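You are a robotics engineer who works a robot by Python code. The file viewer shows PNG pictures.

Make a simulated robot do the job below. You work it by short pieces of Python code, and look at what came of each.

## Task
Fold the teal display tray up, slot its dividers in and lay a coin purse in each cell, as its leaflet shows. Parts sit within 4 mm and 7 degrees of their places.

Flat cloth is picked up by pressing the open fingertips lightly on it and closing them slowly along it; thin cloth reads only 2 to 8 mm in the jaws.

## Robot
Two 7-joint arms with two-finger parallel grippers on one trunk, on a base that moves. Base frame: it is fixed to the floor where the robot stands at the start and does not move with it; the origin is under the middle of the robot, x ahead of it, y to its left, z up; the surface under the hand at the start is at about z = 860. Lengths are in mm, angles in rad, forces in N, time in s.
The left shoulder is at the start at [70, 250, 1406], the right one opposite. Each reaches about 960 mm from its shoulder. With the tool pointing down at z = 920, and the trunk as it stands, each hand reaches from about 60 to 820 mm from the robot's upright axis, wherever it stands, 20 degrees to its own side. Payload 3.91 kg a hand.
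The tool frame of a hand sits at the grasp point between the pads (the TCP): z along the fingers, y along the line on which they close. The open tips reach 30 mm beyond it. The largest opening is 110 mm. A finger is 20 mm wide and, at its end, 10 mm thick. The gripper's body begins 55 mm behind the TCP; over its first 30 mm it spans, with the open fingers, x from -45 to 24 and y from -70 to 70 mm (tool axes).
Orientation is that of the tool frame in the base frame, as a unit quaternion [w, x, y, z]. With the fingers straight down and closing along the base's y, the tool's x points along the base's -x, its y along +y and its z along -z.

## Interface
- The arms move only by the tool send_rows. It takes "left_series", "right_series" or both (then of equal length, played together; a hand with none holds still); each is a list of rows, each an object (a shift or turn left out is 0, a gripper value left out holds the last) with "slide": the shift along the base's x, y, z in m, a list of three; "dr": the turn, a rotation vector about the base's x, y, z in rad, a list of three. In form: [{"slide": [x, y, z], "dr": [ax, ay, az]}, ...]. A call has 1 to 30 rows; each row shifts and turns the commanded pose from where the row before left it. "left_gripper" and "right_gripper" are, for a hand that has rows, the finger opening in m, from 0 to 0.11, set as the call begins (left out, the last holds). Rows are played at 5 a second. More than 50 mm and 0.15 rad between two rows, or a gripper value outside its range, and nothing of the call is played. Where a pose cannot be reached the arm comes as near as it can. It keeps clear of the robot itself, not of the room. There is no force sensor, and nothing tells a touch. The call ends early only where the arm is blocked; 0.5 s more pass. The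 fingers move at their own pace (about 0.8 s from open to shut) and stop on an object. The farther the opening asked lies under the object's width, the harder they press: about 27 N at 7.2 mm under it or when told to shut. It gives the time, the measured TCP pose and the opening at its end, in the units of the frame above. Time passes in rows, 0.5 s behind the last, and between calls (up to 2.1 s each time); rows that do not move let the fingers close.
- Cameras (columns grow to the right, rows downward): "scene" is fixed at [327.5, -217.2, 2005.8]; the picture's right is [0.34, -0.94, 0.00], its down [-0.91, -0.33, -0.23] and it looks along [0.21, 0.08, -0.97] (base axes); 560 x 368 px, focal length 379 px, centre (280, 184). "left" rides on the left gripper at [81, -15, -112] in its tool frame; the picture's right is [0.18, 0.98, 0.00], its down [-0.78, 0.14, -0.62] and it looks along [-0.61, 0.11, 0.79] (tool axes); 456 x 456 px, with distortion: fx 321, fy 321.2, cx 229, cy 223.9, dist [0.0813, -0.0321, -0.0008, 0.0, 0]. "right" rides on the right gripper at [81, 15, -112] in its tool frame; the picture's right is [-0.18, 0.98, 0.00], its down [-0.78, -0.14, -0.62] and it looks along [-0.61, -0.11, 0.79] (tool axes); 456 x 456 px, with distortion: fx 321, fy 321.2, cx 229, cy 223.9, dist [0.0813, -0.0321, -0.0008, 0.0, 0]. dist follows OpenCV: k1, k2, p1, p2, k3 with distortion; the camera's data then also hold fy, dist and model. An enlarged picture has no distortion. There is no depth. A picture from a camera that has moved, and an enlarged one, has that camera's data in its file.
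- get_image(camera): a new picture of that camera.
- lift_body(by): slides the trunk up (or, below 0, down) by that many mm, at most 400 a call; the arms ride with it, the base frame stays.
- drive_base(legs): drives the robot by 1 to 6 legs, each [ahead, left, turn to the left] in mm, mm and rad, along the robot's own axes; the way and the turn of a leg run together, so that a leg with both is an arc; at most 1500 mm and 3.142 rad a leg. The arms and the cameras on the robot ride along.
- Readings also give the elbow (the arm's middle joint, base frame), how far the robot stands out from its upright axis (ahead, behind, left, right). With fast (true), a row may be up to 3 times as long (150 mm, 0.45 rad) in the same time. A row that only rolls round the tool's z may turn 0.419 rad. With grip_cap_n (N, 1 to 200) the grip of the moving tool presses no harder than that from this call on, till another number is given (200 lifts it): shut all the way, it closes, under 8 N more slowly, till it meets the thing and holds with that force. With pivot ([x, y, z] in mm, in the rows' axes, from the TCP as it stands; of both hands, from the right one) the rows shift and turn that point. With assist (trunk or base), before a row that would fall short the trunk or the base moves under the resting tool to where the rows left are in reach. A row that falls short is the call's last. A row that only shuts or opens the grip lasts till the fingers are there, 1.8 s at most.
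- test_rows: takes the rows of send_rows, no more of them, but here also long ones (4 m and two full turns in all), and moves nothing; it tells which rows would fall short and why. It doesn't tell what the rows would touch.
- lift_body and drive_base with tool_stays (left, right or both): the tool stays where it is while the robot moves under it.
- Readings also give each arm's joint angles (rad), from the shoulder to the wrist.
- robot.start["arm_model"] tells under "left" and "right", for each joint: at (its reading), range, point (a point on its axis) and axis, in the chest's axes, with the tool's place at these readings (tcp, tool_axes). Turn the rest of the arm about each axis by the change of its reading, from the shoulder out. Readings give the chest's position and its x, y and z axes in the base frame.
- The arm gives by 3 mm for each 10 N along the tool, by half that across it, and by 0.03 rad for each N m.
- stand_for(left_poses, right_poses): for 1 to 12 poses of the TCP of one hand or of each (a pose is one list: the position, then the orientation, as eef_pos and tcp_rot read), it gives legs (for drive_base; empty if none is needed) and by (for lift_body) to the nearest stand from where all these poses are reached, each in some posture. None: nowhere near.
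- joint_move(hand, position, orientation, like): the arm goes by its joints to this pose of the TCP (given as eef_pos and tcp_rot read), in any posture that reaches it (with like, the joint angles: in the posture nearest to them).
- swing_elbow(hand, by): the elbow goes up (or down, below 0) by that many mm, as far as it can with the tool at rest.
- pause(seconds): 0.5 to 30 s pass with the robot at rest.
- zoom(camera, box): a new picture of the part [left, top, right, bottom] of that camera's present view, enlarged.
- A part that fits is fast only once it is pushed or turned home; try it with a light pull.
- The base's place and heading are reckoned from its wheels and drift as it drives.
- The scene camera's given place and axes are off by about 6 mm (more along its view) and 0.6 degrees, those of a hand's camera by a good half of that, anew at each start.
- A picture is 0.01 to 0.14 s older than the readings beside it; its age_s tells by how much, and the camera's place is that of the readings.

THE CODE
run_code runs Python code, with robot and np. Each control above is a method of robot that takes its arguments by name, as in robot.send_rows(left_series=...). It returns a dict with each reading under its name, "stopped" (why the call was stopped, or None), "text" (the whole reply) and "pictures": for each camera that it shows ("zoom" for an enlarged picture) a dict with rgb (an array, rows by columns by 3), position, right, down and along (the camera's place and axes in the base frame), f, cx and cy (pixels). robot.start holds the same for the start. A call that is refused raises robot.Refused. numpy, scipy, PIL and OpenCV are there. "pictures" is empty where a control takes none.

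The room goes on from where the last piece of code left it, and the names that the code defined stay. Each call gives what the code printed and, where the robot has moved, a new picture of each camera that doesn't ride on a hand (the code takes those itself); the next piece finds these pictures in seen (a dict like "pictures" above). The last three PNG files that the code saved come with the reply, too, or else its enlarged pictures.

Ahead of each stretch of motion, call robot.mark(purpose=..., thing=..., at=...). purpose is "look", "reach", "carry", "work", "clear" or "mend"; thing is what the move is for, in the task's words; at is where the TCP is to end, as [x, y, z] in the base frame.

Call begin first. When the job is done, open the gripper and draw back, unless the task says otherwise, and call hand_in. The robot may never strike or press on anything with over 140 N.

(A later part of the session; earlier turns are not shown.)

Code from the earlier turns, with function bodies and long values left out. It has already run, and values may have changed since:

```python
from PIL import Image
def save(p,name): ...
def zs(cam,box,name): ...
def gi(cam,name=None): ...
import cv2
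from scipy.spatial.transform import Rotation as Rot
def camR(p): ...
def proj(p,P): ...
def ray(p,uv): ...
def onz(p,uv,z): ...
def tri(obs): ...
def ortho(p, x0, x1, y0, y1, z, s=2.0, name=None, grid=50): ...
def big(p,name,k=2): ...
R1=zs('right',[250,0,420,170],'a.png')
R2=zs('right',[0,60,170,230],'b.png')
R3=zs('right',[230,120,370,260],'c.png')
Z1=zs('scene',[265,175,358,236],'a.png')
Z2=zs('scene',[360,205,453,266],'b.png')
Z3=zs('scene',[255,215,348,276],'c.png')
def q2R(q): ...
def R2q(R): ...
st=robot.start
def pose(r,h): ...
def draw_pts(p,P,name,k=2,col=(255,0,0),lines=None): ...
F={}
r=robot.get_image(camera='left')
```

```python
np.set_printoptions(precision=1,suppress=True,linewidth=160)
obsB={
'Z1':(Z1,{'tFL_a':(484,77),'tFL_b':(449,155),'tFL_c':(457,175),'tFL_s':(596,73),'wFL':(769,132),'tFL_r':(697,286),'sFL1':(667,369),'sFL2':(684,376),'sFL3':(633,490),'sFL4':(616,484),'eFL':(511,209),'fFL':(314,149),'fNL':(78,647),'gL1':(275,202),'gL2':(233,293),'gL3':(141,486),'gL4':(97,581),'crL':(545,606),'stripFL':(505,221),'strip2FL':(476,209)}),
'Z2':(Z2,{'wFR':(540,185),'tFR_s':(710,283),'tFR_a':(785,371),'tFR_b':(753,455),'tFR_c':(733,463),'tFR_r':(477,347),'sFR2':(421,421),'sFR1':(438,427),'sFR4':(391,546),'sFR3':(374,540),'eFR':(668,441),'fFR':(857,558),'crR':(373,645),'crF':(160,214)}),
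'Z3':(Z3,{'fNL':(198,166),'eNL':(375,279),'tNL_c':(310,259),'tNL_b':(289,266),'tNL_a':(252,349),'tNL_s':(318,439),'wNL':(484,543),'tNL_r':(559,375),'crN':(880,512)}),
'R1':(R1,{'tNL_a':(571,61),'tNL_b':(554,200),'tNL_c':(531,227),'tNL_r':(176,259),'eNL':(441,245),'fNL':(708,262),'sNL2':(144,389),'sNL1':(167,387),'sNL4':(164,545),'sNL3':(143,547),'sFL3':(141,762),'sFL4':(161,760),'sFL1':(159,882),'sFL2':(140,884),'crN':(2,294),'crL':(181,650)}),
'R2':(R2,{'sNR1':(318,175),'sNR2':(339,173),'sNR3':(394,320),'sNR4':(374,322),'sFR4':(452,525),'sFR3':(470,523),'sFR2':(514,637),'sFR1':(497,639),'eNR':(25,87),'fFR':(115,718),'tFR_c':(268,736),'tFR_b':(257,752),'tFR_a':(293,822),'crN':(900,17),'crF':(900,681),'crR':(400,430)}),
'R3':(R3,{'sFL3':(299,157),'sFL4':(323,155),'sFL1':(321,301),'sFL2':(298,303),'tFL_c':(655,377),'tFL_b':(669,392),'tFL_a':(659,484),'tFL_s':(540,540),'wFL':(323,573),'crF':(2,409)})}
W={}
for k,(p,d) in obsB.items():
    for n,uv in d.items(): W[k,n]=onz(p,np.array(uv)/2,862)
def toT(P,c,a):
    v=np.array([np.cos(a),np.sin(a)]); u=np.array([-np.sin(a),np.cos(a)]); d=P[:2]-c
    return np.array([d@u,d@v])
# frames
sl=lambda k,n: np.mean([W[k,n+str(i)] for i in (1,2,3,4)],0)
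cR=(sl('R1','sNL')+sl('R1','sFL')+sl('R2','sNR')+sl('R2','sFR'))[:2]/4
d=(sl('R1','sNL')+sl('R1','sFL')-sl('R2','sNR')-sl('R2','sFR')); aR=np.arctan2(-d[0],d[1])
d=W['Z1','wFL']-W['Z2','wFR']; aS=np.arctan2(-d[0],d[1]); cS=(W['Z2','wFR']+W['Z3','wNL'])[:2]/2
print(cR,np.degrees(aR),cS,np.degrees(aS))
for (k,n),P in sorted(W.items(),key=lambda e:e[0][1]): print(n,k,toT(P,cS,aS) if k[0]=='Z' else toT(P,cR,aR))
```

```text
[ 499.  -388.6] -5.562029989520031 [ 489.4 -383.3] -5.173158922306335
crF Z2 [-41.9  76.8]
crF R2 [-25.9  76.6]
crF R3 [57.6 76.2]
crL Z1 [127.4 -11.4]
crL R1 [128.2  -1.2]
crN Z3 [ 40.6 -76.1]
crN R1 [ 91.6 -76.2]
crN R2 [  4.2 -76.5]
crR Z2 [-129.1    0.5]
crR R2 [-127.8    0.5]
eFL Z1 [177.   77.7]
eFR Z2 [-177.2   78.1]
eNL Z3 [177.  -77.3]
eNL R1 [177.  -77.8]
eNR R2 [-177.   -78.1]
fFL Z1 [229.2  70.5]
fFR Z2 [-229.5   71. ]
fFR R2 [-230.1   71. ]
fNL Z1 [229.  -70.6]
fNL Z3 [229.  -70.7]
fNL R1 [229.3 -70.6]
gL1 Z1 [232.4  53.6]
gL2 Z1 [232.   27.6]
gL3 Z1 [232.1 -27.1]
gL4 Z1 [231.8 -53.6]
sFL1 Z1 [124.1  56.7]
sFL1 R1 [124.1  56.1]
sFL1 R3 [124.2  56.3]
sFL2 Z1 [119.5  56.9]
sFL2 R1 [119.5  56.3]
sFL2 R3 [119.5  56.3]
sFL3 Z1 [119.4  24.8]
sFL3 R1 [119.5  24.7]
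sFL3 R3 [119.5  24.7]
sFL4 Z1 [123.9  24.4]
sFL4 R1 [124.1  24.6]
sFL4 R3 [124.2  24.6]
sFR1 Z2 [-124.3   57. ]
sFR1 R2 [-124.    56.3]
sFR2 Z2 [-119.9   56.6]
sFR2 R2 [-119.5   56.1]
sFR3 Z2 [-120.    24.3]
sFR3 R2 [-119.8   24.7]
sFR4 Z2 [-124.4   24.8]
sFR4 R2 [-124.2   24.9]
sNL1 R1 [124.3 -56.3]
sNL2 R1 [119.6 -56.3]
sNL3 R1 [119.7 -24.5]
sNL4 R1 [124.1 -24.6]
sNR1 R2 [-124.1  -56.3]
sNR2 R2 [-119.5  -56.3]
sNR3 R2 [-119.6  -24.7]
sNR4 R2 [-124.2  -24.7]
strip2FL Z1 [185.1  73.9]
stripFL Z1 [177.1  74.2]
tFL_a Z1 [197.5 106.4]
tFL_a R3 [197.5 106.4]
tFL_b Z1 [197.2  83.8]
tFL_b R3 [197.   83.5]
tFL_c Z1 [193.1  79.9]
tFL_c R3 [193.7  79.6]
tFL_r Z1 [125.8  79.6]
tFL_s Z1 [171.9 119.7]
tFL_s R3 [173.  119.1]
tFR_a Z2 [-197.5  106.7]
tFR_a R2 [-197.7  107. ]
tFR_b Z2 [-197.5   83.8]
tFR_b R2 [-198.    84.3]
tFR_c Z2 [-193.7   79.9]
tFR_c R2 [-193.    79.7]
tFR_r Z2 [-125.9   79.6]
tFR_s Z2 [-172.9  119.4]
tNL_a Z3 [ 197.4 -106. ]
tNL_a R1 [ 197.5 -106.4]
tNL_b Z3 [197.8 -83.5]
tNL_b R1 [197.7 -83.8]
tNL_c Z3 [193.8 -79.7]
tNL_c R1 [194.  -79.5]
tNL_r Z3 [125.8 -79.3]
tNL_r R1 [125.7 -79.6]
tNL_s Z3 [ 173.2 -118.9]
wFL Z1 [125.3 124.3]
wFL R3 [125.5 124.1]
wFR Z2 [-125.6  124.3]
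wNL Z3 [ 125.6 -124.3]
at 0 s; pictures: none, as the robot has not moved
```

```python
from scipy.optimize import least_squares
AM=st['arm_model']
def fk(h,q,full=False):
    m=AM[h]; R=np.eye(3); t=np.zeros(3); pts=[]
    for i in range(7):
        a=np.array(m['axis'][i]); a=a/np.linalg.norm(a); p=np.array(m['point'][i])
        pts.append(R@p+t)
        Ri=Rot.from_rotvec(a*(q[i]-m['at'][i])).as_matrix()
        t=R@(p-Ri@p)+t; R=R@Ri
    P=R@np.array(m['tcp'])+t; RR=R@np.array(m['tool_axes']).T
    return (P,RR,np.array(pts)) if full else (P,RR)
def ik(h,P,R,q0,chest,Rc,w=0.02):
    Pc=Rc.T@(np.asarray(P)-chest); Rr=Rc.T@R; rg=np.array(AM[h]['range']); mid=rg.mean(1); hw=(rg[:,1]-rg[:,0])/2
    def f(q):
        p,r=fk(h,q); return np.r_[(p-Pc)/10,Rot.from_matrix(r@Rr.T).as_rotvec()*20,w*5*((q-mid)/hw)**3,w*(q-q0)]
    s=least_squares(f,np.clip(q0,rg[:,0]+1e-3,rg[:,1]-1e-3),bounds=(rg[:,0],rg[:,1]))
    p,r,pts=fk(h,s.x,True)
    return s.x,np.linalg.norm(p-Pc),np.linalg.norm(Rot.from_matrix(r@Rr.T).as_rotvec()),pts@Rc.T+chest
def Rz(a): return Rot.from_rotvec([0,0,a]).as_matrix()
def Rx(a): return Rot.from_rotvec([a,0,0]).as_matrix()
def Ry(a): return Rot.from_rotvec([0,a,0]).as_matrix()
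D=np.diag([-1.,1.,-1.]); rad=np.radians
TC=np.array([499,-388.6,0]); TA=rad(-5.5)
def TP(u,v,z): return TC+Rz(TA)@np.array([v,u,z])   # tray frame -> base (z absolute)
def TR(yaw,lean_u=0,lean_v=0):
    # lean_u>0: wrist leans to +u (left); lean_v>0: wrist leans to +v (ahead)
    return Rz(TA)@Rx(-rad(lean_u))@Ry(rad(lean_v))@Rz(rad(yaw))@D
np.set_printoptions(precision=2)
qL0=np.array([0.6,0.5,-0.3,1.6,0.3,-1.5,0]); qR0=np.array([0.6,0.5,-0.3,1.6,0.3,-1.5,0])
tests=[('left',TP(55,0,893),TR(-90,30)),('right',TP(-10,90,892),TR(90,0,3)),('right',TP(-10,-90,892),TR(90,0,-3)),
('right',TP(-200,0,892),TR(0)),('left',TP(200,0,892),TR(0)),('right',TP(-55,0,893),TR(90,-30)),
('left',[660,50,905],TR(-90)),('left',[545,190,905],TR(0)),('left',[412,-40,915],TR(0)),('left',TP(-80,38,930),TR(0)),('left',TP(-80,-38,930),TR(-90))]
for by in (-380,-300):
    ch=np.array([by*0.085+7,by,1405.7]); Rc=Rz(rad(-5))
    print('stand',by)
    for h,P,R in tests:
        q,e,er,pts=ik(h,P,R,qL0 if h=='left' else qR0,ch,Rc)
        print(h,np.array(P),q,round(e,1),round(er,3),'elbow',pts[3].round())
```

```text
stand -380
left [ 504.27 -333.85  893.  ] [ 0.54  0.53 -0.99  1.54  1.14 -1.12 -0.9 ] 0.0 0.0 elbow [ 269.   34. 1108.]
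right [ 587.63 -407.18  892.  ] [ 0.95  0.05 -1.38  0.96  1.02 -1.37 -0.65] 0.0 0.0 elbow [ 345. -662. 1178.]
right [ 408.46 -389.93  892.  ] [ 0.82  0.26 -1.56  1.63  0.79 -1.44 -0.13] 0.0 0.0 elbow [ 298. -740. 1142.]
right [ 479.83 -587.68  892.  ] [ 0.76  0.59 -1.3   1.6   0.91 -1.38  0.99] 0.0 0.0 elbow [ 241. -859. 1163.]
left [ 518.17 -189.52  892.  ] [ 0.72  0.71 -1.22  1.61  0.93 -1.36  0.85] 0.0 0.0 elbow [ 295.   92. 1173.]
right [ 493.73 -443.35  893.  ] [ 0.58  0.4  -1.06  1.5   1.06 -1.1  -0.77] 0.0 0.0 elbow [ 219. -792. 1099.]
left [660  50 905] [ 0.81  0.75 -0.99  0.97  1.12 -1.29 -1.46] 0.0 0.0 elbow [ 311.  106. 1205.]
left [545 190 905] [ 0.45  1.05 -0.71  1.19  1.19 -1.24 -0.03] 0.0 0.0 elbow [ 197.  195. 1223.]
left [412 -40 915] [ 0.36  1.12 -0.97  1.93  0.95 -1.25  0.75] 0.0 0.0 elbow [ 170.  210. 1232.]
left [ 529.16 -471.87  930.  ] [ 0.97  0.13 -1.46  1.27  0.99 -1.43  1.14] 0.0 0.0 elbow [ 394. -133. 1183.]
left [ 453.51 -464.59  930.  ] [ 0.97  0.2  -1.57  1.52  0.99 -1.43 -0.22] 0.0 0.0 elbow [ 393. -104. 1183.]
stand -300
left [ 504.27 -333.85  893.  ] [ 0.59  0.39 -1.07  1.49  1.06 -1.11 -0.78] 0.0 0.0 elbow [ 298.   60. 1099.]
right [ 587.63 -407.18  892.  ] [ 0.93  0.23 -1.37  1.12  1.04 -1.37 -0.68] 0.0 0.0 elbow [ 337. -653. 1177.]
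right [ 408.46 -389.93  892.  ] [ 0.78  0.45 -1.51  1.76  0.77 -1.42 -0.21] 0.0 0.0 elbow [ 272. -731. 1147.]
right [ 479.83 -587.68  892.  ] [ 0.7   0.73 -1.21  1.62  0.93 -1.35  0.85] 0.0 0.0 elbow [ 209. -822. 1174.]
left [ 518.17 -189.52  892.  ] [ 0.78  0.57 -1.31  1.58  0.91 -1.39  0.98] 0.0 0.0 elbow [ 333.  121. 1162.]
right [ 493.73 -443.35  893.  ] [ 0.52  0.54 -0.97  1.55  1.14 -1.12 -0.9 ] 0.0 0.0 elbow [ 193. -761. 1109.]
left [660  50 905] [ 0.83  0.72 -1.08  1.1   1.1  -1.3  -1.26] 0.0 0.0 elbow [ 327.  173. 1201.]
left [545 190 905] [ 0.48  1.05 -0.82  1.38  1.15 -1.24  0.2 ] 0.0 0.0 elbow [ 208.  273. 1223.]
left [412 -40 915] [ 0.5   0.99 -1.14  1.98  0.87 -1.33  0.94] 0.0 0.0 elbow [ 216.  258. 1204.]
left [ 529.16 -471.87  930.  ] [ 0.98 -0.07 -1.46  1.06  0.98 -1.42  1.14] 0.0 0.0 elbow [ 394. -133. 1187.]
left [ 453.51 -464.59  930.  ] [ 0.97  0.   -1.57  1.33  0.98 -1.44 -0.21] 0.0 0.0 elbow [ 395. -104. 1180.]
at 0 s; pictures: none, as the robot has not moved
```

```python
ZP={}
for i,b in enumerate([[190,115,283,176],[158,130,251,205],[185,145,278,206],[175,185,268,246]]):
    ZP[i]=robot.zoom(camera='scene',box=b)['pictures']['zoom']
LOG=[]
def show(r):
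    for h in('left','right'):
        t,R=pose(r,h); print(h,t,'open',r[h+'_opening'],'q',np.array(r[h+'_joint angles']),'elb',np.array(r[h+'_elbow']))
    print('t',r['time_s'],'stopped',r['stopped'],'base',r['robot x, y, heading'],'chest',r['chest position'])
robot.mark(purpose='reach',thing='teal display tray',at=[405,-700,1136])
r=robot.drive_base(legs=[[-12,-350,-0.085]]); LAST=r
print(r['text'])
pl=gi('left','L.png'); pr=gi('right','R.png')
```

```text
time_s: 2.8
left_eef_pos: [659.5, -182.1, 1074.7]
left_tcp_rot: [-0.001, 0.043, 0.999, 0.002]
left_opening: 110.0
left_joint angles: [0.7, -0.281, 0.288, 1.407, -0.442, -2.014, -0.25]
left_elbow: [318.2, -228.3, 1122.5]
right_eef_pos: [380.4, -695.9, 1136.3]
right_tcp_rot: [-0.001, 0.044, 0.999, 0.002]
right_opening: 110.0
right_joint angles: [0.599, 1.049, -0.667, 2.227, -1.915, 1.824, -2.217]
right_elbow: [121.3, -949.8, 1242.9]
trunk travel left (down, up): [-841.0, 99.0]
robot x, y, heading: [-26.6, -343.6, -0.086]
stands out: [722.0, 290.0, 320.0, 679.0]
chest position: [-22.1, -345.0, 1406.6]
chest axes: [[0.9963, -0.0864, -0.0033], [0.0865, 0.9963, 0.0023], [0.0031, -0.0025, 1.0]]
at 3 s; pictures: scene, L.png, R.png
```

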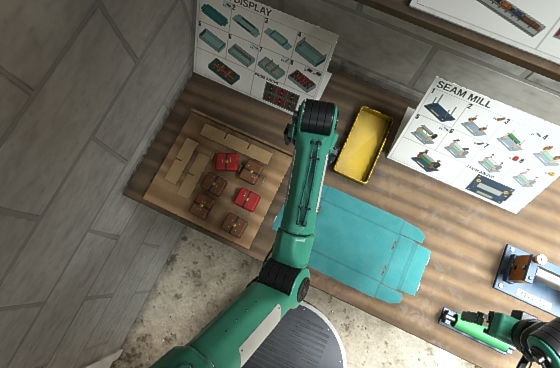

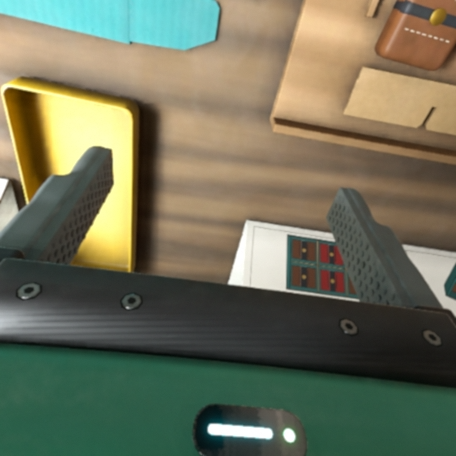

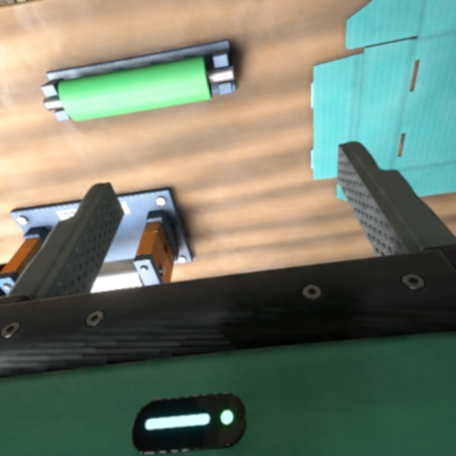

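```python
from scipy.ndimage import map_coordinates, gaussian_filter
# camera corrections: [dx,dy,dz (camera axes, mm), rx,ry,rz (camera axes, rad)]
COR={'left':np.zeros(6),'right':np.zeros(6),'scene':np.zeros(6)}
def cor(p,c=None):
    c=COR[p['cam']] if c is None else c
    R=camR(p); U,_,Vt=np.linalg.svd(R); R=U@Vt
    pos=np.asarray(p['position'])+R.T@c[:3]; R2=Rot.from_rotvec(c[3:]).as_matrix().T@R
    q=dict(p); q.update(position=pos,right=R2[0],down=R2[1],along=R2[2]); return q
def zs(cam,box,name=None,k=1):
    p=dict(robot.zoom(camera=cam,box=[int(round(b)) for b in box])['pictures']['zoom']); p['cam']=cam
    if name: big(p,name,k)
    return p
def gi(cam,name=None,k=1):
    p=dict(robot.get_image(camera=cam)['pictures'][cam]); p['cam']=cam
    if name: big(p,name,k)
    return p
def outline():
    Q=[[(0,124.3),(124,124.3)],[(128,122.7),(172,119.3)],[(174,118.7),(196.5,107)],[(197.5,105),(197.5,85)],[(192,79.7),(180,79.7)],[(187,73.8),(228,70.8)],[(229.3,69),(229.3,58)],[(229.3,22),(229.3,0)]]
    S=[[(119.5,27),(119.5,54)],[(124.2,54),(124.2,27)],[(121,56.3),(122.7,56.3)],[(122.7,24.6),(121,24.6)]]
    out=[]
    for segs,sg in((Q,1),(S,-1)):
        for a,b in segs:
            a=np.array(a,float);b=np.array(b,float); L=np.linalg.norm(b-a); d=(b-a)/L; n=np.array([-d[1],d[0]])*sg
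            for t in np.linspace(0,L,max(2,int(L/4)+1)):
                for su in(1,-1):
                    for sv in(1,-1):
                        s=np.array([su,sv]); out.append(np.r_[(a+d*t)*s,n*s,sg])
    return np.array(out)
OL=outline()
def t2w(uv,T):
    c,s=np.cos(T[3]),np.sin(T[3]); uv=np.asarray(uv)
    return np.stack([T[0]+c*uv[...,1]-s*uv[...,0],T[1]+s*uv[...,1]+c*uv[...,0],np.full(uv.shape[:-1],T[2])],-1)
def edges(p,T,rng=6.0,ol=None):
    ol=OL if ol is None else ol
    q=cor(p); im=np.asarray(p['rgb']).astype(float); te=(im[...,1]+im[...,2])/2-im[...,0]; H,Wd=te.shape
    out=[]
    for u,v,nu,nv,sg in ol:
        if sg<0 and rng>2.2: continue
        s=np.linspace(-rng,rng,81); P=t2w(np.array([u,v])+s[:,None]*np.array([nu,nv]),T); uv=proj(q,P)-0.5
        if uv.min()<1 or uv[:,0].max()>Wd-2 or uv[:,1].max()>H-2: continue
        pr_=map_coordinates(te,[uv[:,1],uv[:,0]],order=1); rb=map_coordinates(im[...,0]-im[...,2],[uv[:,1],uv[:,0]],order=1)
        gb=map_coordinates(im[...,2]/(im[...,1]+1),[uv[:,1],uv[:,0]],order=1)
        a=np.median(pr_[:12]); b=np.median(pr_[-12:])
        if a<40 or b>5 or np.median(rb[-12:])<6 or np.median(gb[:12])<0.9: continue
        th=a*0.5; i=np.where((pr_[:-1]>=th)&(pr_[1:]<th))[0]
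        if len(i)!=1: continue
        i=i[0]; f=(pr_[i]-th)/(pr_[i]-pr_[i+1]); out.append(np.r_[u,v,nu,nv,uv[i]+(uv[i+1]-uv[i])*f+0.5])
    return np.array(out).reshape(-1,6)
def w2t(P,T):
    c,s=np.cos(T[3]),np.sin(T[3]); d=np.asarray(P)[...,:2]-T[:2]
    return np.stack([-s*d[...,0]+c*d[...,1],c*d[...,0]+s*d[...,1]],-1)
def eres(p,E,T,c=None):
    P=onz(cor(p,c),E[:,4:6],T[2]); return ((w2t(P,T)-E[:,:2])*E[:,2:4]).sum(1)
def fitT(ps,T0,rngs=(12,5,2.2),freez=False):
    T=np.array(T0,float)
    for g in rngs:
        Es=[edges(p,T,g) for p in ps]
        def mk(x): return np.array([x[0],x[1],x[3] if freez else T0[2],x[2]])
        f=lambda x: np.concatenate([eres(p,E,mk(x)) for p,E in zip(ps,Es) if len(E)]+[[0.01*(x[3]-T0[2])]])
        s=least_squares(f,[T[0],T[1],T[3],T[2]],loss='soft_l1',f_scale=0.4,x_scale=[1,1,.005,1]); T=mk(s.x)
    return T,[len(E) for E in Es],np.median(np.abs(s.fun))
T0=np.array([499,-388.6,862,rad(-5.5)])
V1R=[zs('right',[290,0,456,166]),zs('right',[300,90,456,246])]
V1L=[zs('left',[0,0,130,130]),zs('left',[110,0,240,130])]
V1S=[zs('scene',b) for b in([320,185,413,246],[355,215,448,276],[345,250,438,311],[295,225,388,286])]
for p in (R1,R2,R3): p['cam']='right'
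for p in (Z1,Z2,Z3,*ZP.values()): p['cam']='scene'
for n,ps in(('R0',[R1,R2,R3]),('R1',V1R),('L1',V1L),('S',V1S+[Z1,Z2,Z3])):
    for fz in(False,True):
        T,nn,m=fitT(ps,T0 if n!='S' else np.array([489.4,-383.3,862,rad(-5.2)]),freez=fz); print(n,T[:3],np.degrees(T[3]),nn,m)
```

```text
R0 [ 498.96 -388.6   862.  ] -5.541779652524999 [75, 81, 74] 0.17666268861725598
R0 [ 499.15 -388.64  861.67] -5.534510876510565 [75, 81, 74] 0.16648987143312866
R1 [ 501.45 -385.64  862.  ] -5.716935093375725 [78, 66] 0.16234825559477883
R1 [ 501.04 -385.82  862.68] -5.68802387564983 [78, 66] 0.10457837135294312
L1 [ 502.53 -383.15  862.  ] -5.708523937521917 [26, 30] 0.08463420301355029
L1 [ 501.31 -382.8   867.43] -5.792726608296664 [25, 29] 0.05363181722628951
S [ 489.38 -383.37  862.  ] -5.19774479031347 [83, 92, 99, 51, 110, 87, 63] 0.09977324354807848
S [ 489.49 -383.51  861.3 ] -5.193967152033872 [83, 93, 100, 51, 110, 87, 63] 0.10909658250479737
at 3 s; pictures: 044_zoom.png, 045_zoom.png, 046_zoom.png
```

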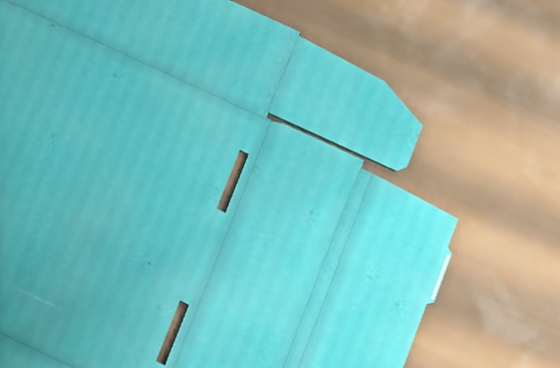

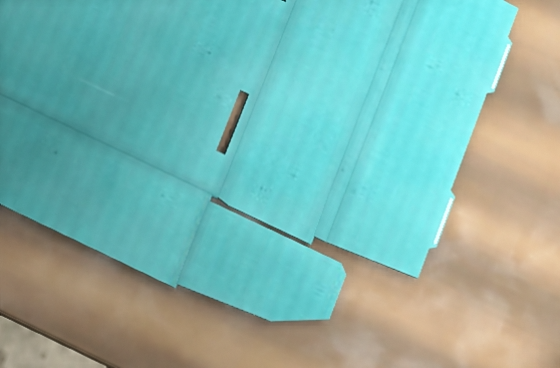

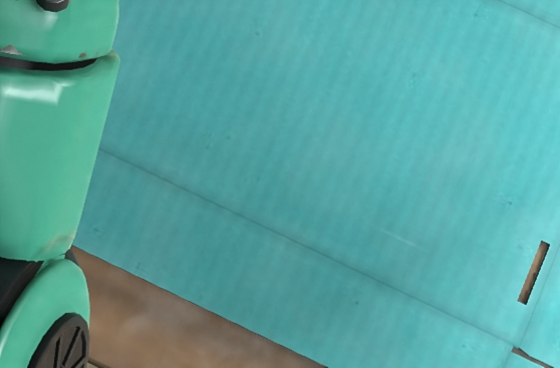

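```python
from scipy.spatial.transform import Slerp
from scipy.interpolate import PchipInterpolator
TC=np.array([501.3,-385.7,0]); TA=rad(-5.7)
CMD={h:pose(LAST,h) for h in('left','right')}
def ang(Ra,Rb): return np.linalg.norm(Rot.from_matrix(Rb@Ra.T).as_rotvec())
def path(start,wps,n=None,v=42.,w=0.13,ease=(True,True)):
    """smooth path through waypoints [(pos,R)], sampled in rows"""
    Ps=[np.array(start[0],float)]+[np.array(p,float) for p,_ in wps]; Rs=[start[1]]+[r for _,r in wps]
    d=np.array([max(np.linalg.norm(Ps[i+1]-Ps[i])/v,ang(Rs[i],Rs[i+1])/w,1e-3) for i in range(len(wps))]); s=np.r_[0,np.cumsum(d)]
    fP=PchipInterpolator(s,np.array(Ps)) if len(wps)>1 else (lambda t: Ps[0]+(Ps[1]-Ps[0])*np.asarray(t)[:,None]/s[-1])
    fR=Slerp(s,Rot.from_matrix(np.array(Rs)))
    m=n or max(1,int(np.ceil(s[-1]+(0.9 if s[-1]>1.2 else 0)*sum(ease))))
    while True:
        sp=np.ones(m)
        if m>=3:
            if ease[0]: sp[0]=0.4
            if ease[1]: sp[-1]=0.35
        if m>=6:
            if ease[0]: sp[1]=0.8
            if ease[1]: sp[-2]=0.75
        t=np.minimum(np.cumsum(sp)/sp.sum()*s[-1],s[-1]); out=list(zip(fP(t),fR(t).as_matrix()))
        a=[start]+out
        if all(np.linalg.norm(a[i+1][0]-a[i][0])<49.5 and ang(a[i][1],a[i+1][1])<0.149 for i in range(m)): return out
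        m+=1
def rows(start,seq):
    out=[]; p,R=start
    for p2,R2 in seq:
        out.append({'slide':[float(x) for x in (np.asarray(p2)-p)/1000],'dr':[float(x) for x in Rot.from_matrix(R2@R.T).as_rotvec()]}); p,R=np.asarray(p2),R2
    return out
def pad(h,seq,n): 
    seq=list(seq); last=seq[-1] if seq else CMD[h]
    return seq+[last]*(n-len(seq))
def mkargs(L,R):
    n=max(len(L or []),len(R or [])); kw={}
    if L is not None: kw['left_series']=rows(CMD['left'],pad('left',L,n))
    if R is not None: kw['right_series']=rows(CMD['right'],pad('right',R,n))
    return kw,n
def test(L=None,R=None):
    kw,n=mkargs(L,R)
    if n>30:
        k=int(np.ceil(n/30)); kw,n=mkargs(None if L is None else pad('left',L,n)[::-1][::k][::-1],None if R is None else pad('right',R,n)[::-1][::k][::-1])
    r=robot.test_rows(**kw); print(n,'rows:',r['text']); return r
def inT(P): 
    d=Rz(TA).T@(np.asarray(P)-TC); return np.array([d[1],d[0],d[2]])
def rep(r):
    for h in('left','right'):
        t,R=pose(r,h); e=Rz(TA).T@(t-CMD[h][0]); er=Rz(TA).T@Rot.from_matrix(R@CMD[h][1].T).as_rotvec()
        print(h,'uvz',inT(t),'err uvz',e[[1,0,2]],'rot err deg(u,v,z)',np.degrees(er)[[1,0,2]],'open',r[h+'_opening'],'q',np.array(r[h+'_joint angles']))
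    print('t',r['time_s'],'stopped',r['stopped'],'chest',r['chest position'],r['robot x, y, heading'])
def go(L=None,R=None,lg=None,rg=None,quiet=False,**extra):
    global LAST
    n=max(len(L or []),len(R or []))
    if L is not None: L=pad('left',L,n)
    if R is not None: R=pad('right',R,n)
    k=int(np.ceil(n/30)); sz=int(np.ceil(n/k))
    for i in range(0,n,sz):
        l=None if L is None else L[i:i+sz]; r_=None if R is None else R[i:i+sz]
        kw,_=mkargs(l,r_)
        if lg is not None: kw['left_gripper']=lg/1000
        if rg is not None: kw['right_gripper']=rg/1000
        r=robot.send_rows(**kw,**extra); LAST=r; LOG.append(r['text'])
        if l: CMD['left']=(np.array(l[-1][0]),l[-1][1])
        if r_: CMD['right']=(np.array(r_[-1][0]),r_[-1][1])
        if r['stopped']:
            print('STOPPED',r['text']); rep(r); raise RuntimeError('stopped')
    if not quiet: rep(r)
    return r
def chestf(r=None):
    r=r or LAST; return np.array(r['chest position']),np.array(r['chest axes']).T
ch,Rc=chestf()
PR=(TP(-25,85,1000),TR(90,0,0))
qg,e,er,pts=ik('right',*PR,qR0,ch,Rc); print(qg,e,er,pts[3])
q0=np.array(LAST['right_joint angles'])
for t in np.linspace(0,1,9):
    p,R,pts=fk('right',q0+(qg-q0)*t,True); print(round(t,2),inT(Rc@p+ch),(Rc@R)[:,2],inT(Rc@pts[5]+ch))
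print(inT(CMD['left'][0]))
```

```text
[ 1.15  0.27 -1.5   1.34  1.18 -1.43 -0.48] 0.00045031414238554275 8.46989946452141e-06 [ 369.4  -715.67 1247.83]
0.0 [-318.22  -92.7  1138.43] [ 0.  0. -1.] [-318.44  -92.93 1328.44]
0.12 [-192.35  -83.32 1146.52] [-0.08  0.56 -0.83] [-296.57  -58.17 1303.39]
0.25 [ -96.01  -55.25 1202.17] [-0.06  0.91 -0.41] [-267.24  -26.47 1279.33]
0.38 [ -41.96   10.32 1257.05] [ 0.15  0.99 -0.  ] [-231.77    1.51 1257.16]
0.5 [ -19.1    99.53 1265.01] [0.48 0.87 0.15] [-191.88   25.36 1237.49]
0.62 [ -10.37  174.21 1211.44] [ 0.75  0.66 -0.05] [-149.47   45.09 1220.68]
0.75 [  -7.71  198.15 1120.  ] [ 0.77  0.45 -0.46] [-106.45   61.07 1206.97]
0.88 [ -12.28  161.25 1036.06] [ 0.48  0.23 -0.84] [ -64.51   74.09 1196.61]
1.0 [-24.98  85.05 999.99] [ 0. -0. -1.] [ -24.94   85.14 1190.  ]
[ 218.31  137.2  1074.7 ]
at 3 s; pictures: none, as the robot has not moved
```

```python
PR=(TP(-25,85,1020),TR(90,0,0))
qg,e,er,pts=ik('right',*PR,qR0,ch,Rc)
robot.mark(purpose='reach',thing='far long wall of the teal display tray',at=[float(x) for x in TP(-25,92,892)])
try:
    r=robot.joint_move(hand='right',position=[float(x) for x in PR[0]],orientation=[float(x) for x in R2q(PR[1])],like=[float(x) for x in qg]); LAST=r
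    CMD['right']=PR; rep(r)
    pr=gi('right','R.png')
except robot.Refused as ex: print('refused',ex)
```

```text
left uvz [ 220.06  137.62 1074.  ] err uvz [ 1.75  0.43 -0.7 ] rot err deg(u,v,z) [-0.01 -0.23  0.  ] open 110.0 q [ 0.7  -0.28  0.29  1.41 -0.44 -2.02 -0.25]
right uvz [ -24.23   86.53 1020.8 ] err uvz [0.77 1.53 0.8 ] rot err deg(u,v,z) [-0.08  0.08 -0.05] open 110.0 q [ 1.17  0.29 -1.49  1.4   1.2  -1.47 -0.44]
t 8.4 stopped None chest [-20.8, -344.4, 1406.2] [-26.5, -343.4, -0.084]
at 8 s; pictures: scene, R.png
```

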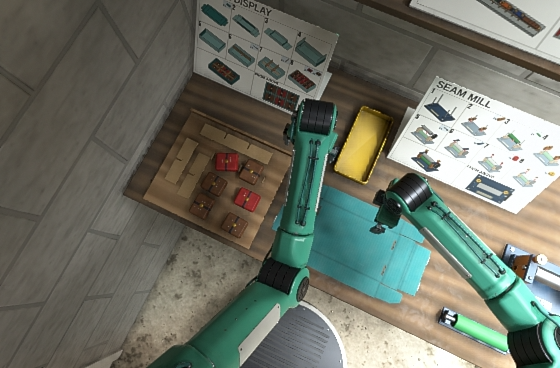

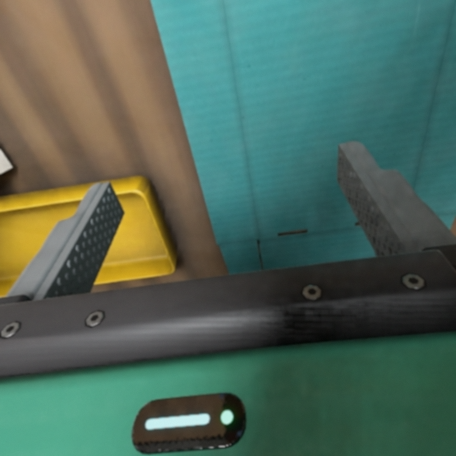

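```python
V2R=[zs('right',[130,0,290,160]),zs('right',[190,140,350,290])]
Tn=np.array([TC[0],TC[1],862,TA])
for p in V2R:
    E=edges(p,Tn,4); res=eres(p,E,Tn); print(len(E)); print(np.c_[E[:,:2],res][::4])
    E=edges(p,Tn,2.2); res=eres(p,E,Tn); print(np.c_[E[:,:4],res][(np.abs(E[:,1])<60)][::3])
HL=(TP(60,0,862+31+12),TR(-90,30))
Lp=path(CMD['left'],[(TP(170,40,1010),TR(-55,18)),(TP(75,0,935),TR(-90,30)),HL])
Rp=path(CMD['right'],[(TP(-25,124.3+8-35,860+30+12),TR(90,0,3))],n=len(Lp))
r=test(Lp,Rp)
```

```text
32
[[  0.   124.3    1.84]
 [  8.   124.3    1.85]
 [ 16.   124.3    1.9 ]
 [ 24.   124.3    1.96]
 [-36.   124.3    1.7 ]
 [-52.   124.3    1.67]
 [-68.   124.3    1.57]
 [-84.   124.3    1.51]]
[]
37
[[ 20.   124.3    1.93]
 [ 36.   124.3    2.02]
 [ 52.   124.3    2.09]
 [ 68.   124.3    2.17]
 [ 84.   124.3    2.2 ]
 [100.   124.3    2.26]
 [116.   124.3    2.31]
 [136.   122.08   2.22]
 [152.   120.85   2.43]
 [172.   119.3    2.62]]
[]
16 rows: left hand would fall short: row 2, 3, 4, 5, 6, 7, 8, 9 (row 2: the arm would meet the robot's body; short by 12.0 mm and 0.105 rad; another posture of the arm reaches the last pose; with assist the robot looks for a place from which the rows are in reach)
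at 8 s; pictures: scene, 050_zoom.png, 051_zoom.png
```

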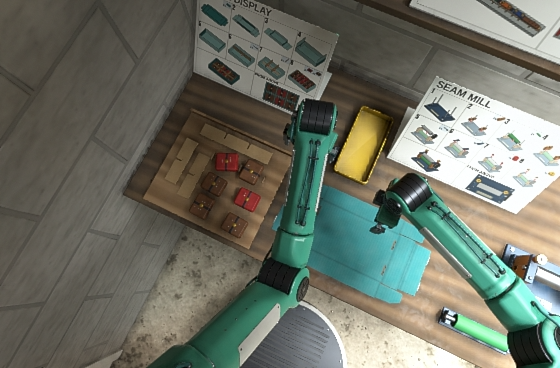

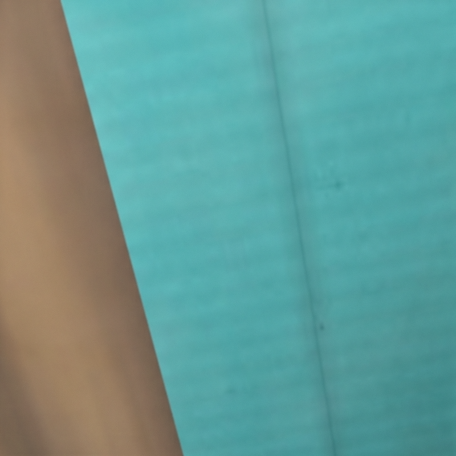

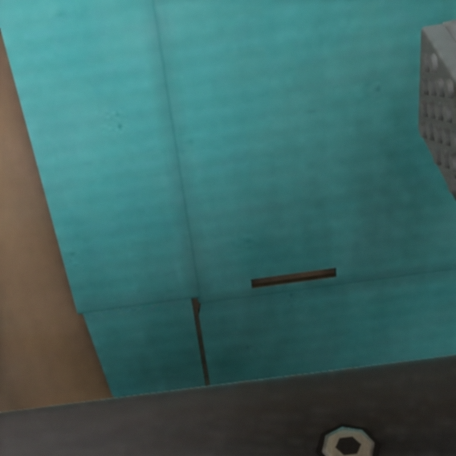

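```python
ch,Rc=chestf()
PL=(TP(105,0,975),TR(-90,30))
qg,e,er,pts=ik('left',*PL,qL0,ch,Rc); print(qg,e,er,pts[3])
q0=np.array(LAST['left_joint angles'])
for t in np.linspace(0,1,9):
    p,R,pts=fk('left',q0+(qg-q0)*t,True); print(round(t,2),inT(Rc@p+ch),(Rc@R)[:,2],inT(Rc@pts[5]+ch),inT(Rc@pts[3]+ch))
```

```text
[ 0.66  0.64 -1.03  1.71  1.24 -1.18 -0.78] 0.00018553230576738252 3.4789475964054727e-06 [ 296.18  107.43 1151.91]
0.0 [ 220.8   134.09 1076.38] [ 0. -0. -1.] [ 220.78  133.7  1266.39] [ 139.69 -198.09 1122.75]
0.12 [ 222.34  169.26 1106.  ] [ 0.21 -0.   -0.98] [ 219.02  129.97 1291.87] [ 181.7  -193.52 1115.09]
0.25 [ 208.33  191.38 1127.97] [ 0.36 -0.04 -0.93] [ 210.07  122.68 1305.11] [ 224.32 -192.32 1110.53]
0.38 [ 182.92  198.41 1136.17] [ 0.44 -0.12 -0.89] [ 197.53  112.32 1304.92] [ 267.17 -194.46 1109.14]
0.5 [ 152.57  189.15 1127.31] [ 0.46 -0.22 -0.86] [ 185.22   98.86 1291.28] [ 309.83 -199.89 1110.99]
0.62 [ 124.52  163.28 1101.77] [ 0.4  -0.32 -0.86] [ 176.71   81.83 1265.31] [ 351.92 -208.56 1116.14]
0.75 [ 105.09  121.59 1063.5 ] [ 0.28 -0.4  -0.87] [ 175.06   60.4  1229.22] [ 393.   -220.4  1124.65]
0.88 [  98.24   66.08 1018.89] [ 0.13 -0.46 -0.88] [ 182.45   33.5  1186.07] [ 432.62 -235.29 1136.56]
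1.0 [104.97   0.01 975.02] [-0.05 -0.5  -0.87] [ 200.01    0.03 1139.55] [ 470.32 -253.08 1151.91]
at 8 s; pictures: none, as the robot has not moved
```

```python
robot.mark(purpose='reach',thing='base of the teal display tray, to hold it down',at=[float(x) for x in TP(60,0,890)])
def jm(h,P,qg):
    global LAST
    r=robot.joint_move(hand=h,position=[float(x) for x in P[0]],orientation=[float(x) for x in R2q(P[1])],like=[float(x) for x in qg]); LAST=r; CMD[h]=P; rep(r); return r
jm('left',PL,qg)
pl=gi('left'); pr=gi('right')
def both(name='LR.png',k=1.3):
    global pl,pr
    pl=gi('left'); pr=gi('right')
    im=Image.fromarray(np.hstack([pl['rgb'],pr['rgb']]).astype(np.uint8)); im.resize((int(im.width*k),int(im.height*k)),Image.LANCZOS).save(name)
V3L=[zs('left',[0,0,230,230]),zs('left',[226,0,456,230]),zs('left',[110,100,340,290])]
V3R=[zs('right',[130,0,290,160]),zs('right',[190,140,350,290])]
both()
```

```text
left uvz [104.49   0.73 975.6 ] err uvz [-0.51  0.73  0.6 ] rot err deg(u,v,z) [ 0.2  -0.29 -0.06] open 110.0 q [ 0.65  0.64 -1.01  1.72  1.23 -1.19 -0.78]
right uvz [ -23.97   85.1  1019.5 ] err uvz [ 1.03  0.1  -0.5 ] rot err deg(u,v,z) [ 0.   0.  -0.3] open 110.0 q [ 1.17  0.29 -1.49  1.39  1.2  -1.47 -0.45]
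t 11.7 stopped None chest [-22.2, -341.9, 1405.9] [-26.5, -343.4, -0.084]
at 12 s; pictures: scene, LR.png
```

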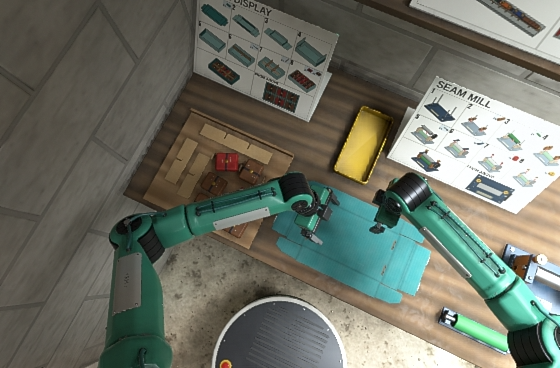

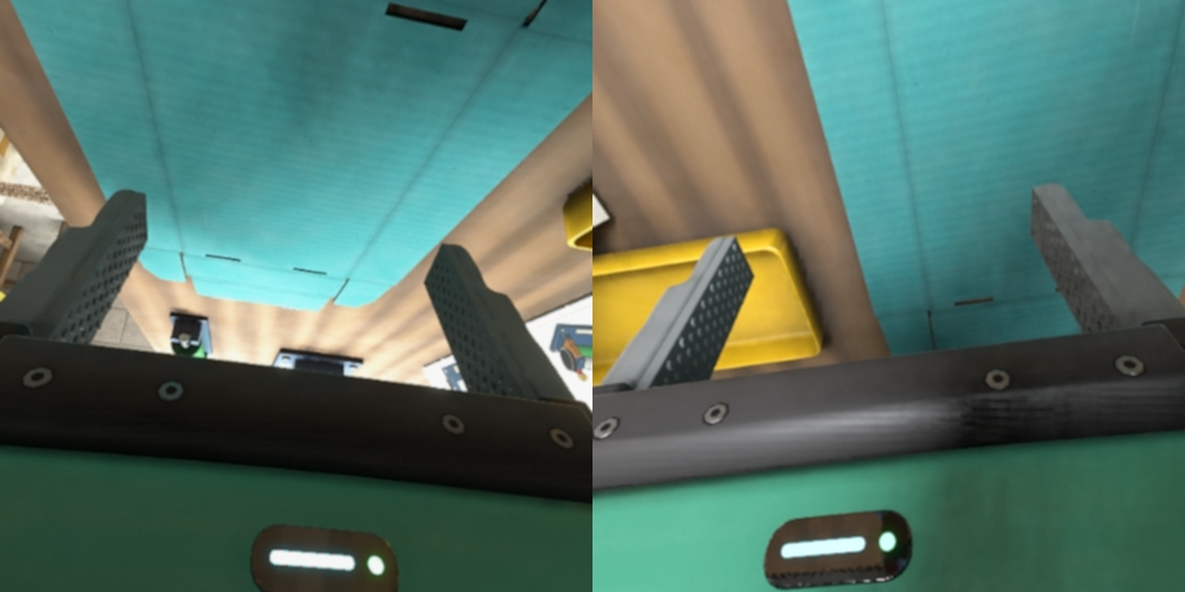

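```python
for (h,i),p in F.items(): p['cam']=h
FOBS=[('left',0,1,-1,(420,130)),('left',0,-1,-1,(431,378)),('left',1,1,1,(931-684,119)),('left',1,-1,1,(835-684,325)),
      ('right',0,1,-1,(425,146)),('right',0,-1,-1,(544,410)),('right',1,1,1,(844-684,163)),('right',1,-1,1,(836-684,472))]
VIEWS=[('old',[R1,R2,R3]),('new',V1R),('new',V1L),('new',V2R),('new',V3L),('new',V3R),('scene',V1S+[Z1,Z2,Z3])]
Tn=np.array([502,-385.7,862,TA]); To=np.array([499,-388.6,862,rad(-5.5)]); Ts=np.array([489.4,-383.3,862,rad(-5.2)])
def bundle(rngs=(7,3,2.2)):
    global Tn,To,Ts,PADC
    nv=len(VIEWS)
    x=np.r_[Tn,To[[0,1,3]],COR['left'],COR['right'],[9.7,55.7,29.6],np.zeros(6*nv)]
    sc=np.r_[1,1,1,.003,1,1,.003,[1,1,1,.003,.003,.003]*2,1,1,1,[.3,.3,.3,.001,.001,.001]*nv]
    for g in rngs:
        Es=[[edges(p,{'new':Tn,'old':To}[k],g) for p in ps] if k!='scene' else None for k,ps in VIEWS]
        def f(x,det=False):
            TT={'new':x[:4],'old':np.r_[x[4],x[5],x[2],x[6]]}; C={'left':x[7:13],'right':x[13:19]}; pc=x[19:22]; out=[]
            for j,((k,ps),E) in enumerate(zip(VIEWS,Es)):
                dv=x[22+6*j:28+6*j]; out.append(dv/np.array([.4,.4,.4,.0015,.0015,.0015]))
                if k=='scene': continue
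                r=np.concatenate([eres(p,e,TT[k],C[p['cam']]+dv) for p,e in zip(ps,E) if len(e)])
                if det: print(j,ps[0]['cam'],len(r),np.median(np.abs(r)),dv[:3],np.degrees(dv[3:]))
                out.append(np.sign(r)*np.sqrt(2*(np.sqrt(1+(r/0.3)**2)-1))*0.5)
            for h,i,sx,sy,uv in FOBS:
                t,R=pose(st,h); r=(proj(cor(F[h,i],C[h]),t+R@(pc*[sx,sy,1]))-np.array(uv)/1.5)/3
                out.append(r)
                if det: print(h,r*3)
            for h in C: out.append(C[h]/np.array([2,2,2,.004,.004,.004]))
            out.append((pc-[9.7,55.6,29.7])/[.5,.5,.4]); out.append([(x[2]-862)/3])
            return np.concatenate(out)
        s=least_squares(f,x,x_scale=sc); x=s.x
        Tn=x[:4].copy(); To=np.r_[x[4],x[5],x[2],x[6]]; COR['left']=x[7:13].copy(); COR['right']=x[13:19].copy(); PADC=x[19:22]
    f(x,True); sd=np.sqrt(np.diag(np.linalg.inv(s.jac.T@s.jac)))
    print('T',Tn[:3],np.degrees(Tn[3]),'sd',sd[:3],'old',To[:3],np.degrees(To[3]))
    for h in('left','right'): print(h,COR[h][:3],np.degrees(COR[h][3:]))
    print('pad',PADC)
bundle()
```

```text
0 right 212 0.11205963669653585 [ 0.    0.28 -0.36] [-0.06  0.01  0.01]
1 right 142 0.12672662664636647 [ 0.28 -0.07  0.52] [ 0.05  0.   -0.08]
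2 left 49 0.08055621936512125 [-0.3   0.21  0.08] [-0.06 -0.07 -0.04]
3 right 22 0.09234375764223302 [ 0.5  -0.14  0.02] [0.03 0.11 0.04]
4 left 121 0.08566593619634943 [0.45 0.19 0.02] [ 0.02  0.1  -0.02]
5 right 66 0.048185932073124604 [ 0.54 -0.1   0.03] [0.01 0.09 0.08]
left [ 0.7 -0.4]
left [-0.63 -2.78]
left [-0.2  -0.63]
left [-0.49  0.89]
right [-3.82  0.06]
right [-0.52  0.26]
right [-1.    0.19]
right [-1.15 -0.38]
T [ 501.33 -384.54  860.89] -5.663512317726322 sd [0.36 0.53 0.69] old [ 499.79 -387.43  860.89] -5.643447042629689
left [ 1.41 -2.4   1.34] [ 0.16  0.12 -0.24]
right [-0.46  0.15  1.21] [0.13 0.16 0.15]
pad [ 9.58 55.06 29.57]
at 12 s; pictures: none, as the robot has not moved
```

```python
TC=np.array([Tn[0],Tn[1],0]); TA=Tn[3]
def at(P,R,tp): return (np.asarray(P)-R@np.asarray(tp,float),R)
ZT=861.0
RH=TR(-90,30); RF=TR(90,0,3); WF=70
Lp=path(CMD['left'],[(TP(68,0,915),RH),(TP(60,0,ZT+31+3),RH)],v=30)+[(TP(60,0,ZT+31+0.5),RH),(TP(60,0,ZT+31-2),RH),(TP(60,0,ZT+31-4),RH)]
Rp=path(CMD['right'],[at(TP(-25,124.3+6,ZT+3),RF,[0,-WF/2,30])],n=len(Lp)-1)
r=test(Lp,Rp)
```

```text
8 rows: every row is in reach
at 12 s; pictures: scene
```

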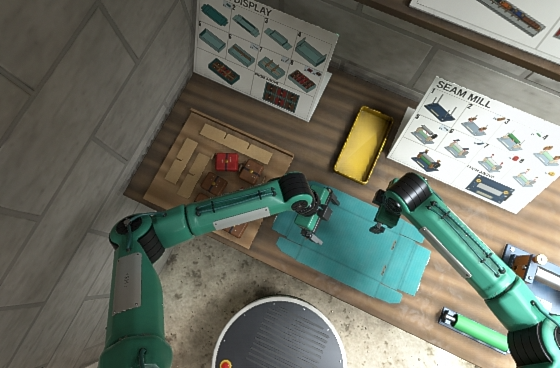

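```python
r=go(Lp,Rp,lg=55,rg=WF)
both()
```

```text
left uvz [ 59.61   0.79 894.  ] err uvz [-0.39  0.79  6.  ] rot err deg(u,v,z) [-0.06 -0.37 -0.12] open 54.9 q [ 0.59  0.5  -1.07  1.53  1.15 -1.08 -0.85]
right uvz [-25.27  97.34 895.9 ] err uvz [-0.27  0.42  0.11] rot err deg(u,v,z) [-0.08  0.02  0.15] open 70.0 q [ 1.03  0.17 -1.51  1.05  1.15 -1.31 -0.63]
t 14.2 stopped None chest [-22.8, -340.6, 1405.8] [-26.6, -343.4, -0.084]
at 14 s; pictures: scene, LR.png
```

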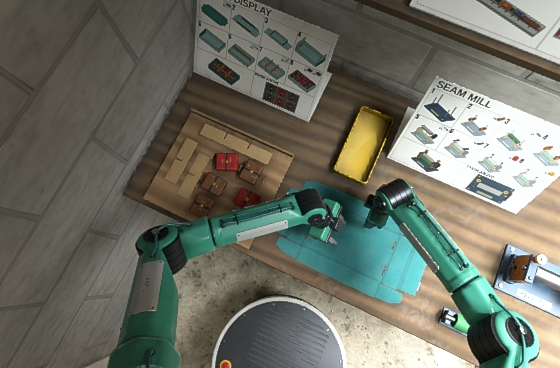

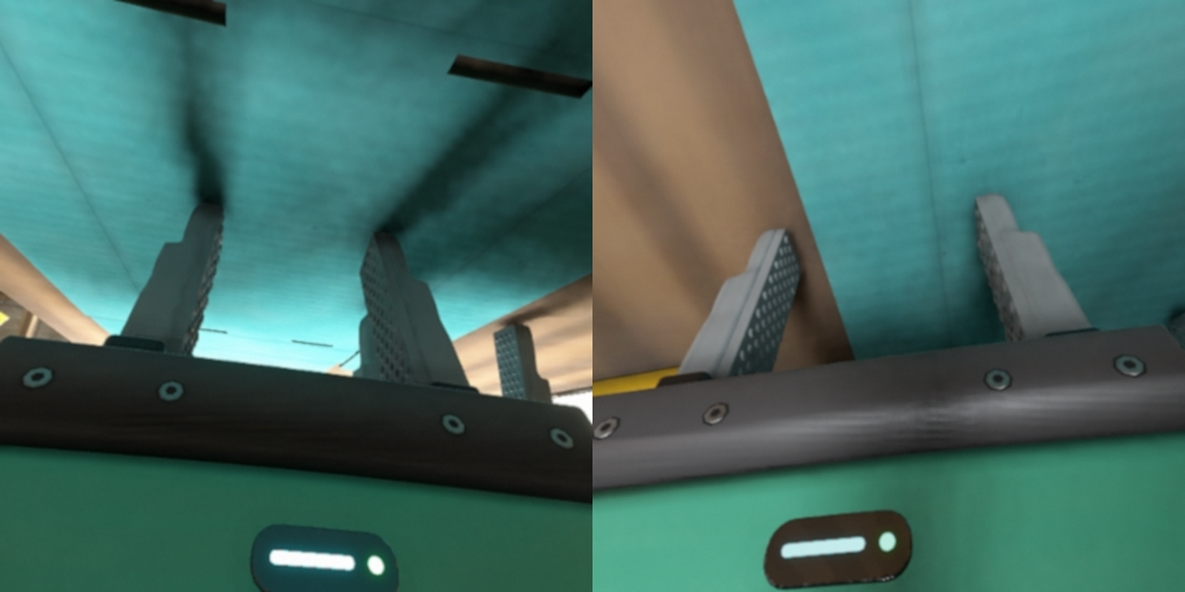

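```python
Rp=[at(TP(-25,124.3+4.5,861),RF,[0,-WF/2,30]),at(TP(-25,124.3+3.5,859.3),RF,[0,-WF/2,30])]
r=go(None,Rp)
t,R=pose(r,'right'); print('pad edge',inT(t+R@np.array([0,-35,30])),'inner',inT(t+R@np.array([0,35,30])))
a=zs('left',[360,220,456,316],'a.png',1.6); b=zs('right',[110,150,200,240],'b.png',1.6)
E=edges(b,Tn,3); print(np.c_[E[:,:2],eres(b,E,Tn)])
```

```text
left uvz [ 59.61   0.79 894.  ] err uvz [-0.39  0.79  6.  ] rot err deg(u,v,z) [-0.06 -0.37 -0.12] open 54.9 q [ 0.59  0.5  -1.07  1.53  1.15 -1.08 -0.84]
right uvz [-25.42  95.85 892.5 ] err uvz [-0.42  1.43  1.41] rot err deg(u,v,z) [-0.25 -0.14 -0.01] open 69.9 q [ 1.03  0.17 -1.54  1.05  1.17 -1.29 -0.62]
t 14.8 stopped None chest [-22.8, -340.6, 1405.4] [-26.5, -343.4, -0.084]
pad edge [-25.5  129.37 860.85] inner [-25.48  59.45 864.22]
[[  0.   124.3    2.01]
 [ -0.   124.3    2.01]
 [  4.   124.3    2.03]
 [ -4.   124.3    2.01]
 [  8.   124.3    2.02]
 [ -8.   124.3    2.01]
 [-12.   124.3    2.01]
 [-16.   124.3    2.01]
 [-20.   124.3    2.  ]
 [-24.   124.3    2.  ]
 [-28.   124.3    2.  ]
 [-32.   124.3    2.01]
 [-36.   124.3    2.01]
 [-40.   124.3    1.99]
 [-44.   124.3    1.99]]
at 15 s; pictures: scene, a.png, b.png
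```

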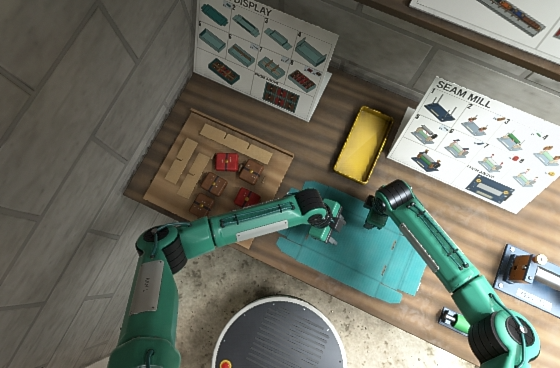

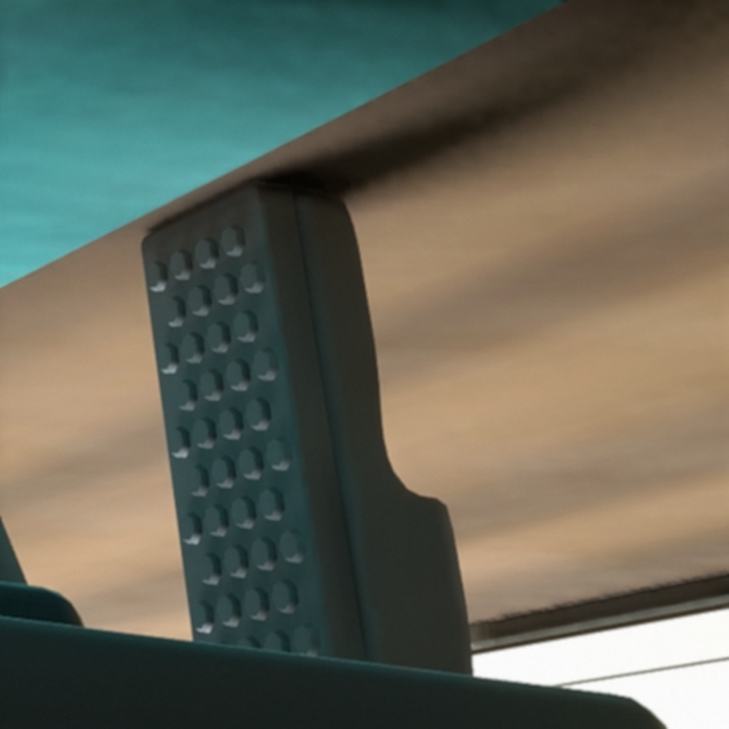

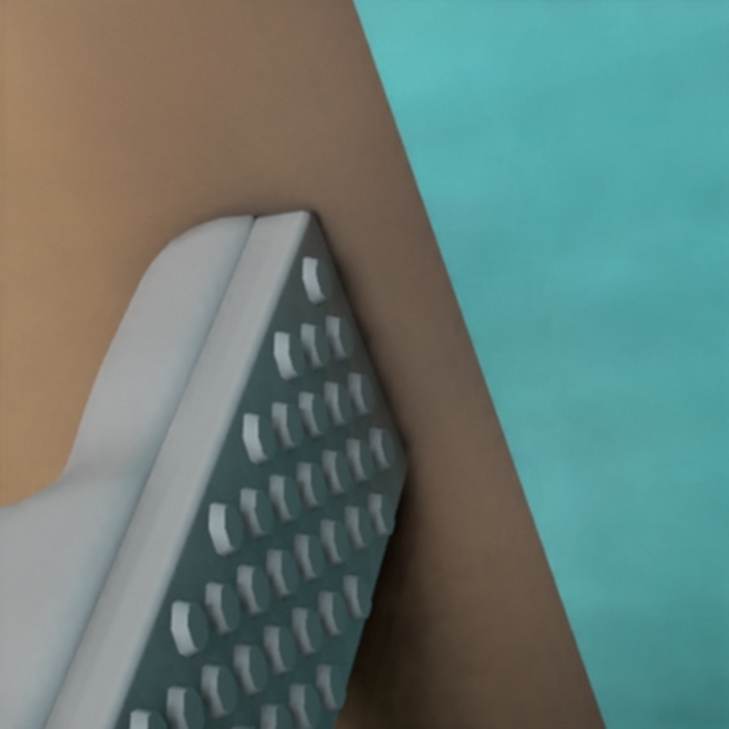

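```python
robot.mark(purpose='work',thing='fold up the far long wall of the teal display tray',at=[float(x) for x in TP(-25,25,925)])
vc=77.5; rr=44.9
def wallpt(th,r_=None,sgn=1,vc_=None,u=-25,R=None,dz=0):
    r_=r_ or rr; vc_=vc if vc_ is None else vc_; R=RF if R is None else R
    return at(TP(u,vc_+sgn*r_*np.cos(rad(th)),860.3+dz+47.9*np.sin(rad(th))),R,[0,-sgn*WF/2,30])
Rp=[at(TP(-25,125,860.0),RF,[0,-WF/2,30]),at(TP(-25,122.4,860.1),RF,[0,-WF/2,30])]+[wallpt(t) for t in(1,4,9,15,22,30)]
r=go(None,Rp)
both(); a=zs('left',[330,200,456,326],'a.png',1.3)
```

```text
left uvz [ 59.61   0.79 894.  ] err uvz [-0.39  0.79  6.  ] rot err deg(u,v,z) [ 0.05 -0.28 -0.06] open 54.9 q [ 0.59  0.5  -1.07  1.53  1.15 -1.08 -0.84]
right uvz [-25.84  83.53 917.3 ] err uvz [-0.84  0.53  1.26] rot err deg(u,v,z) [-0.08  0.02  0.15] open 70.0 q [ 1.05  0.21 -1.53  1.17  1.16 -1.34 -0.56]
t 16.8 stopped None chest [-22.8, -340.7, 1405.4] [-26.5, -343.4, -0.084]
at 17 s; pictures: scene, LR.png, a.png
```

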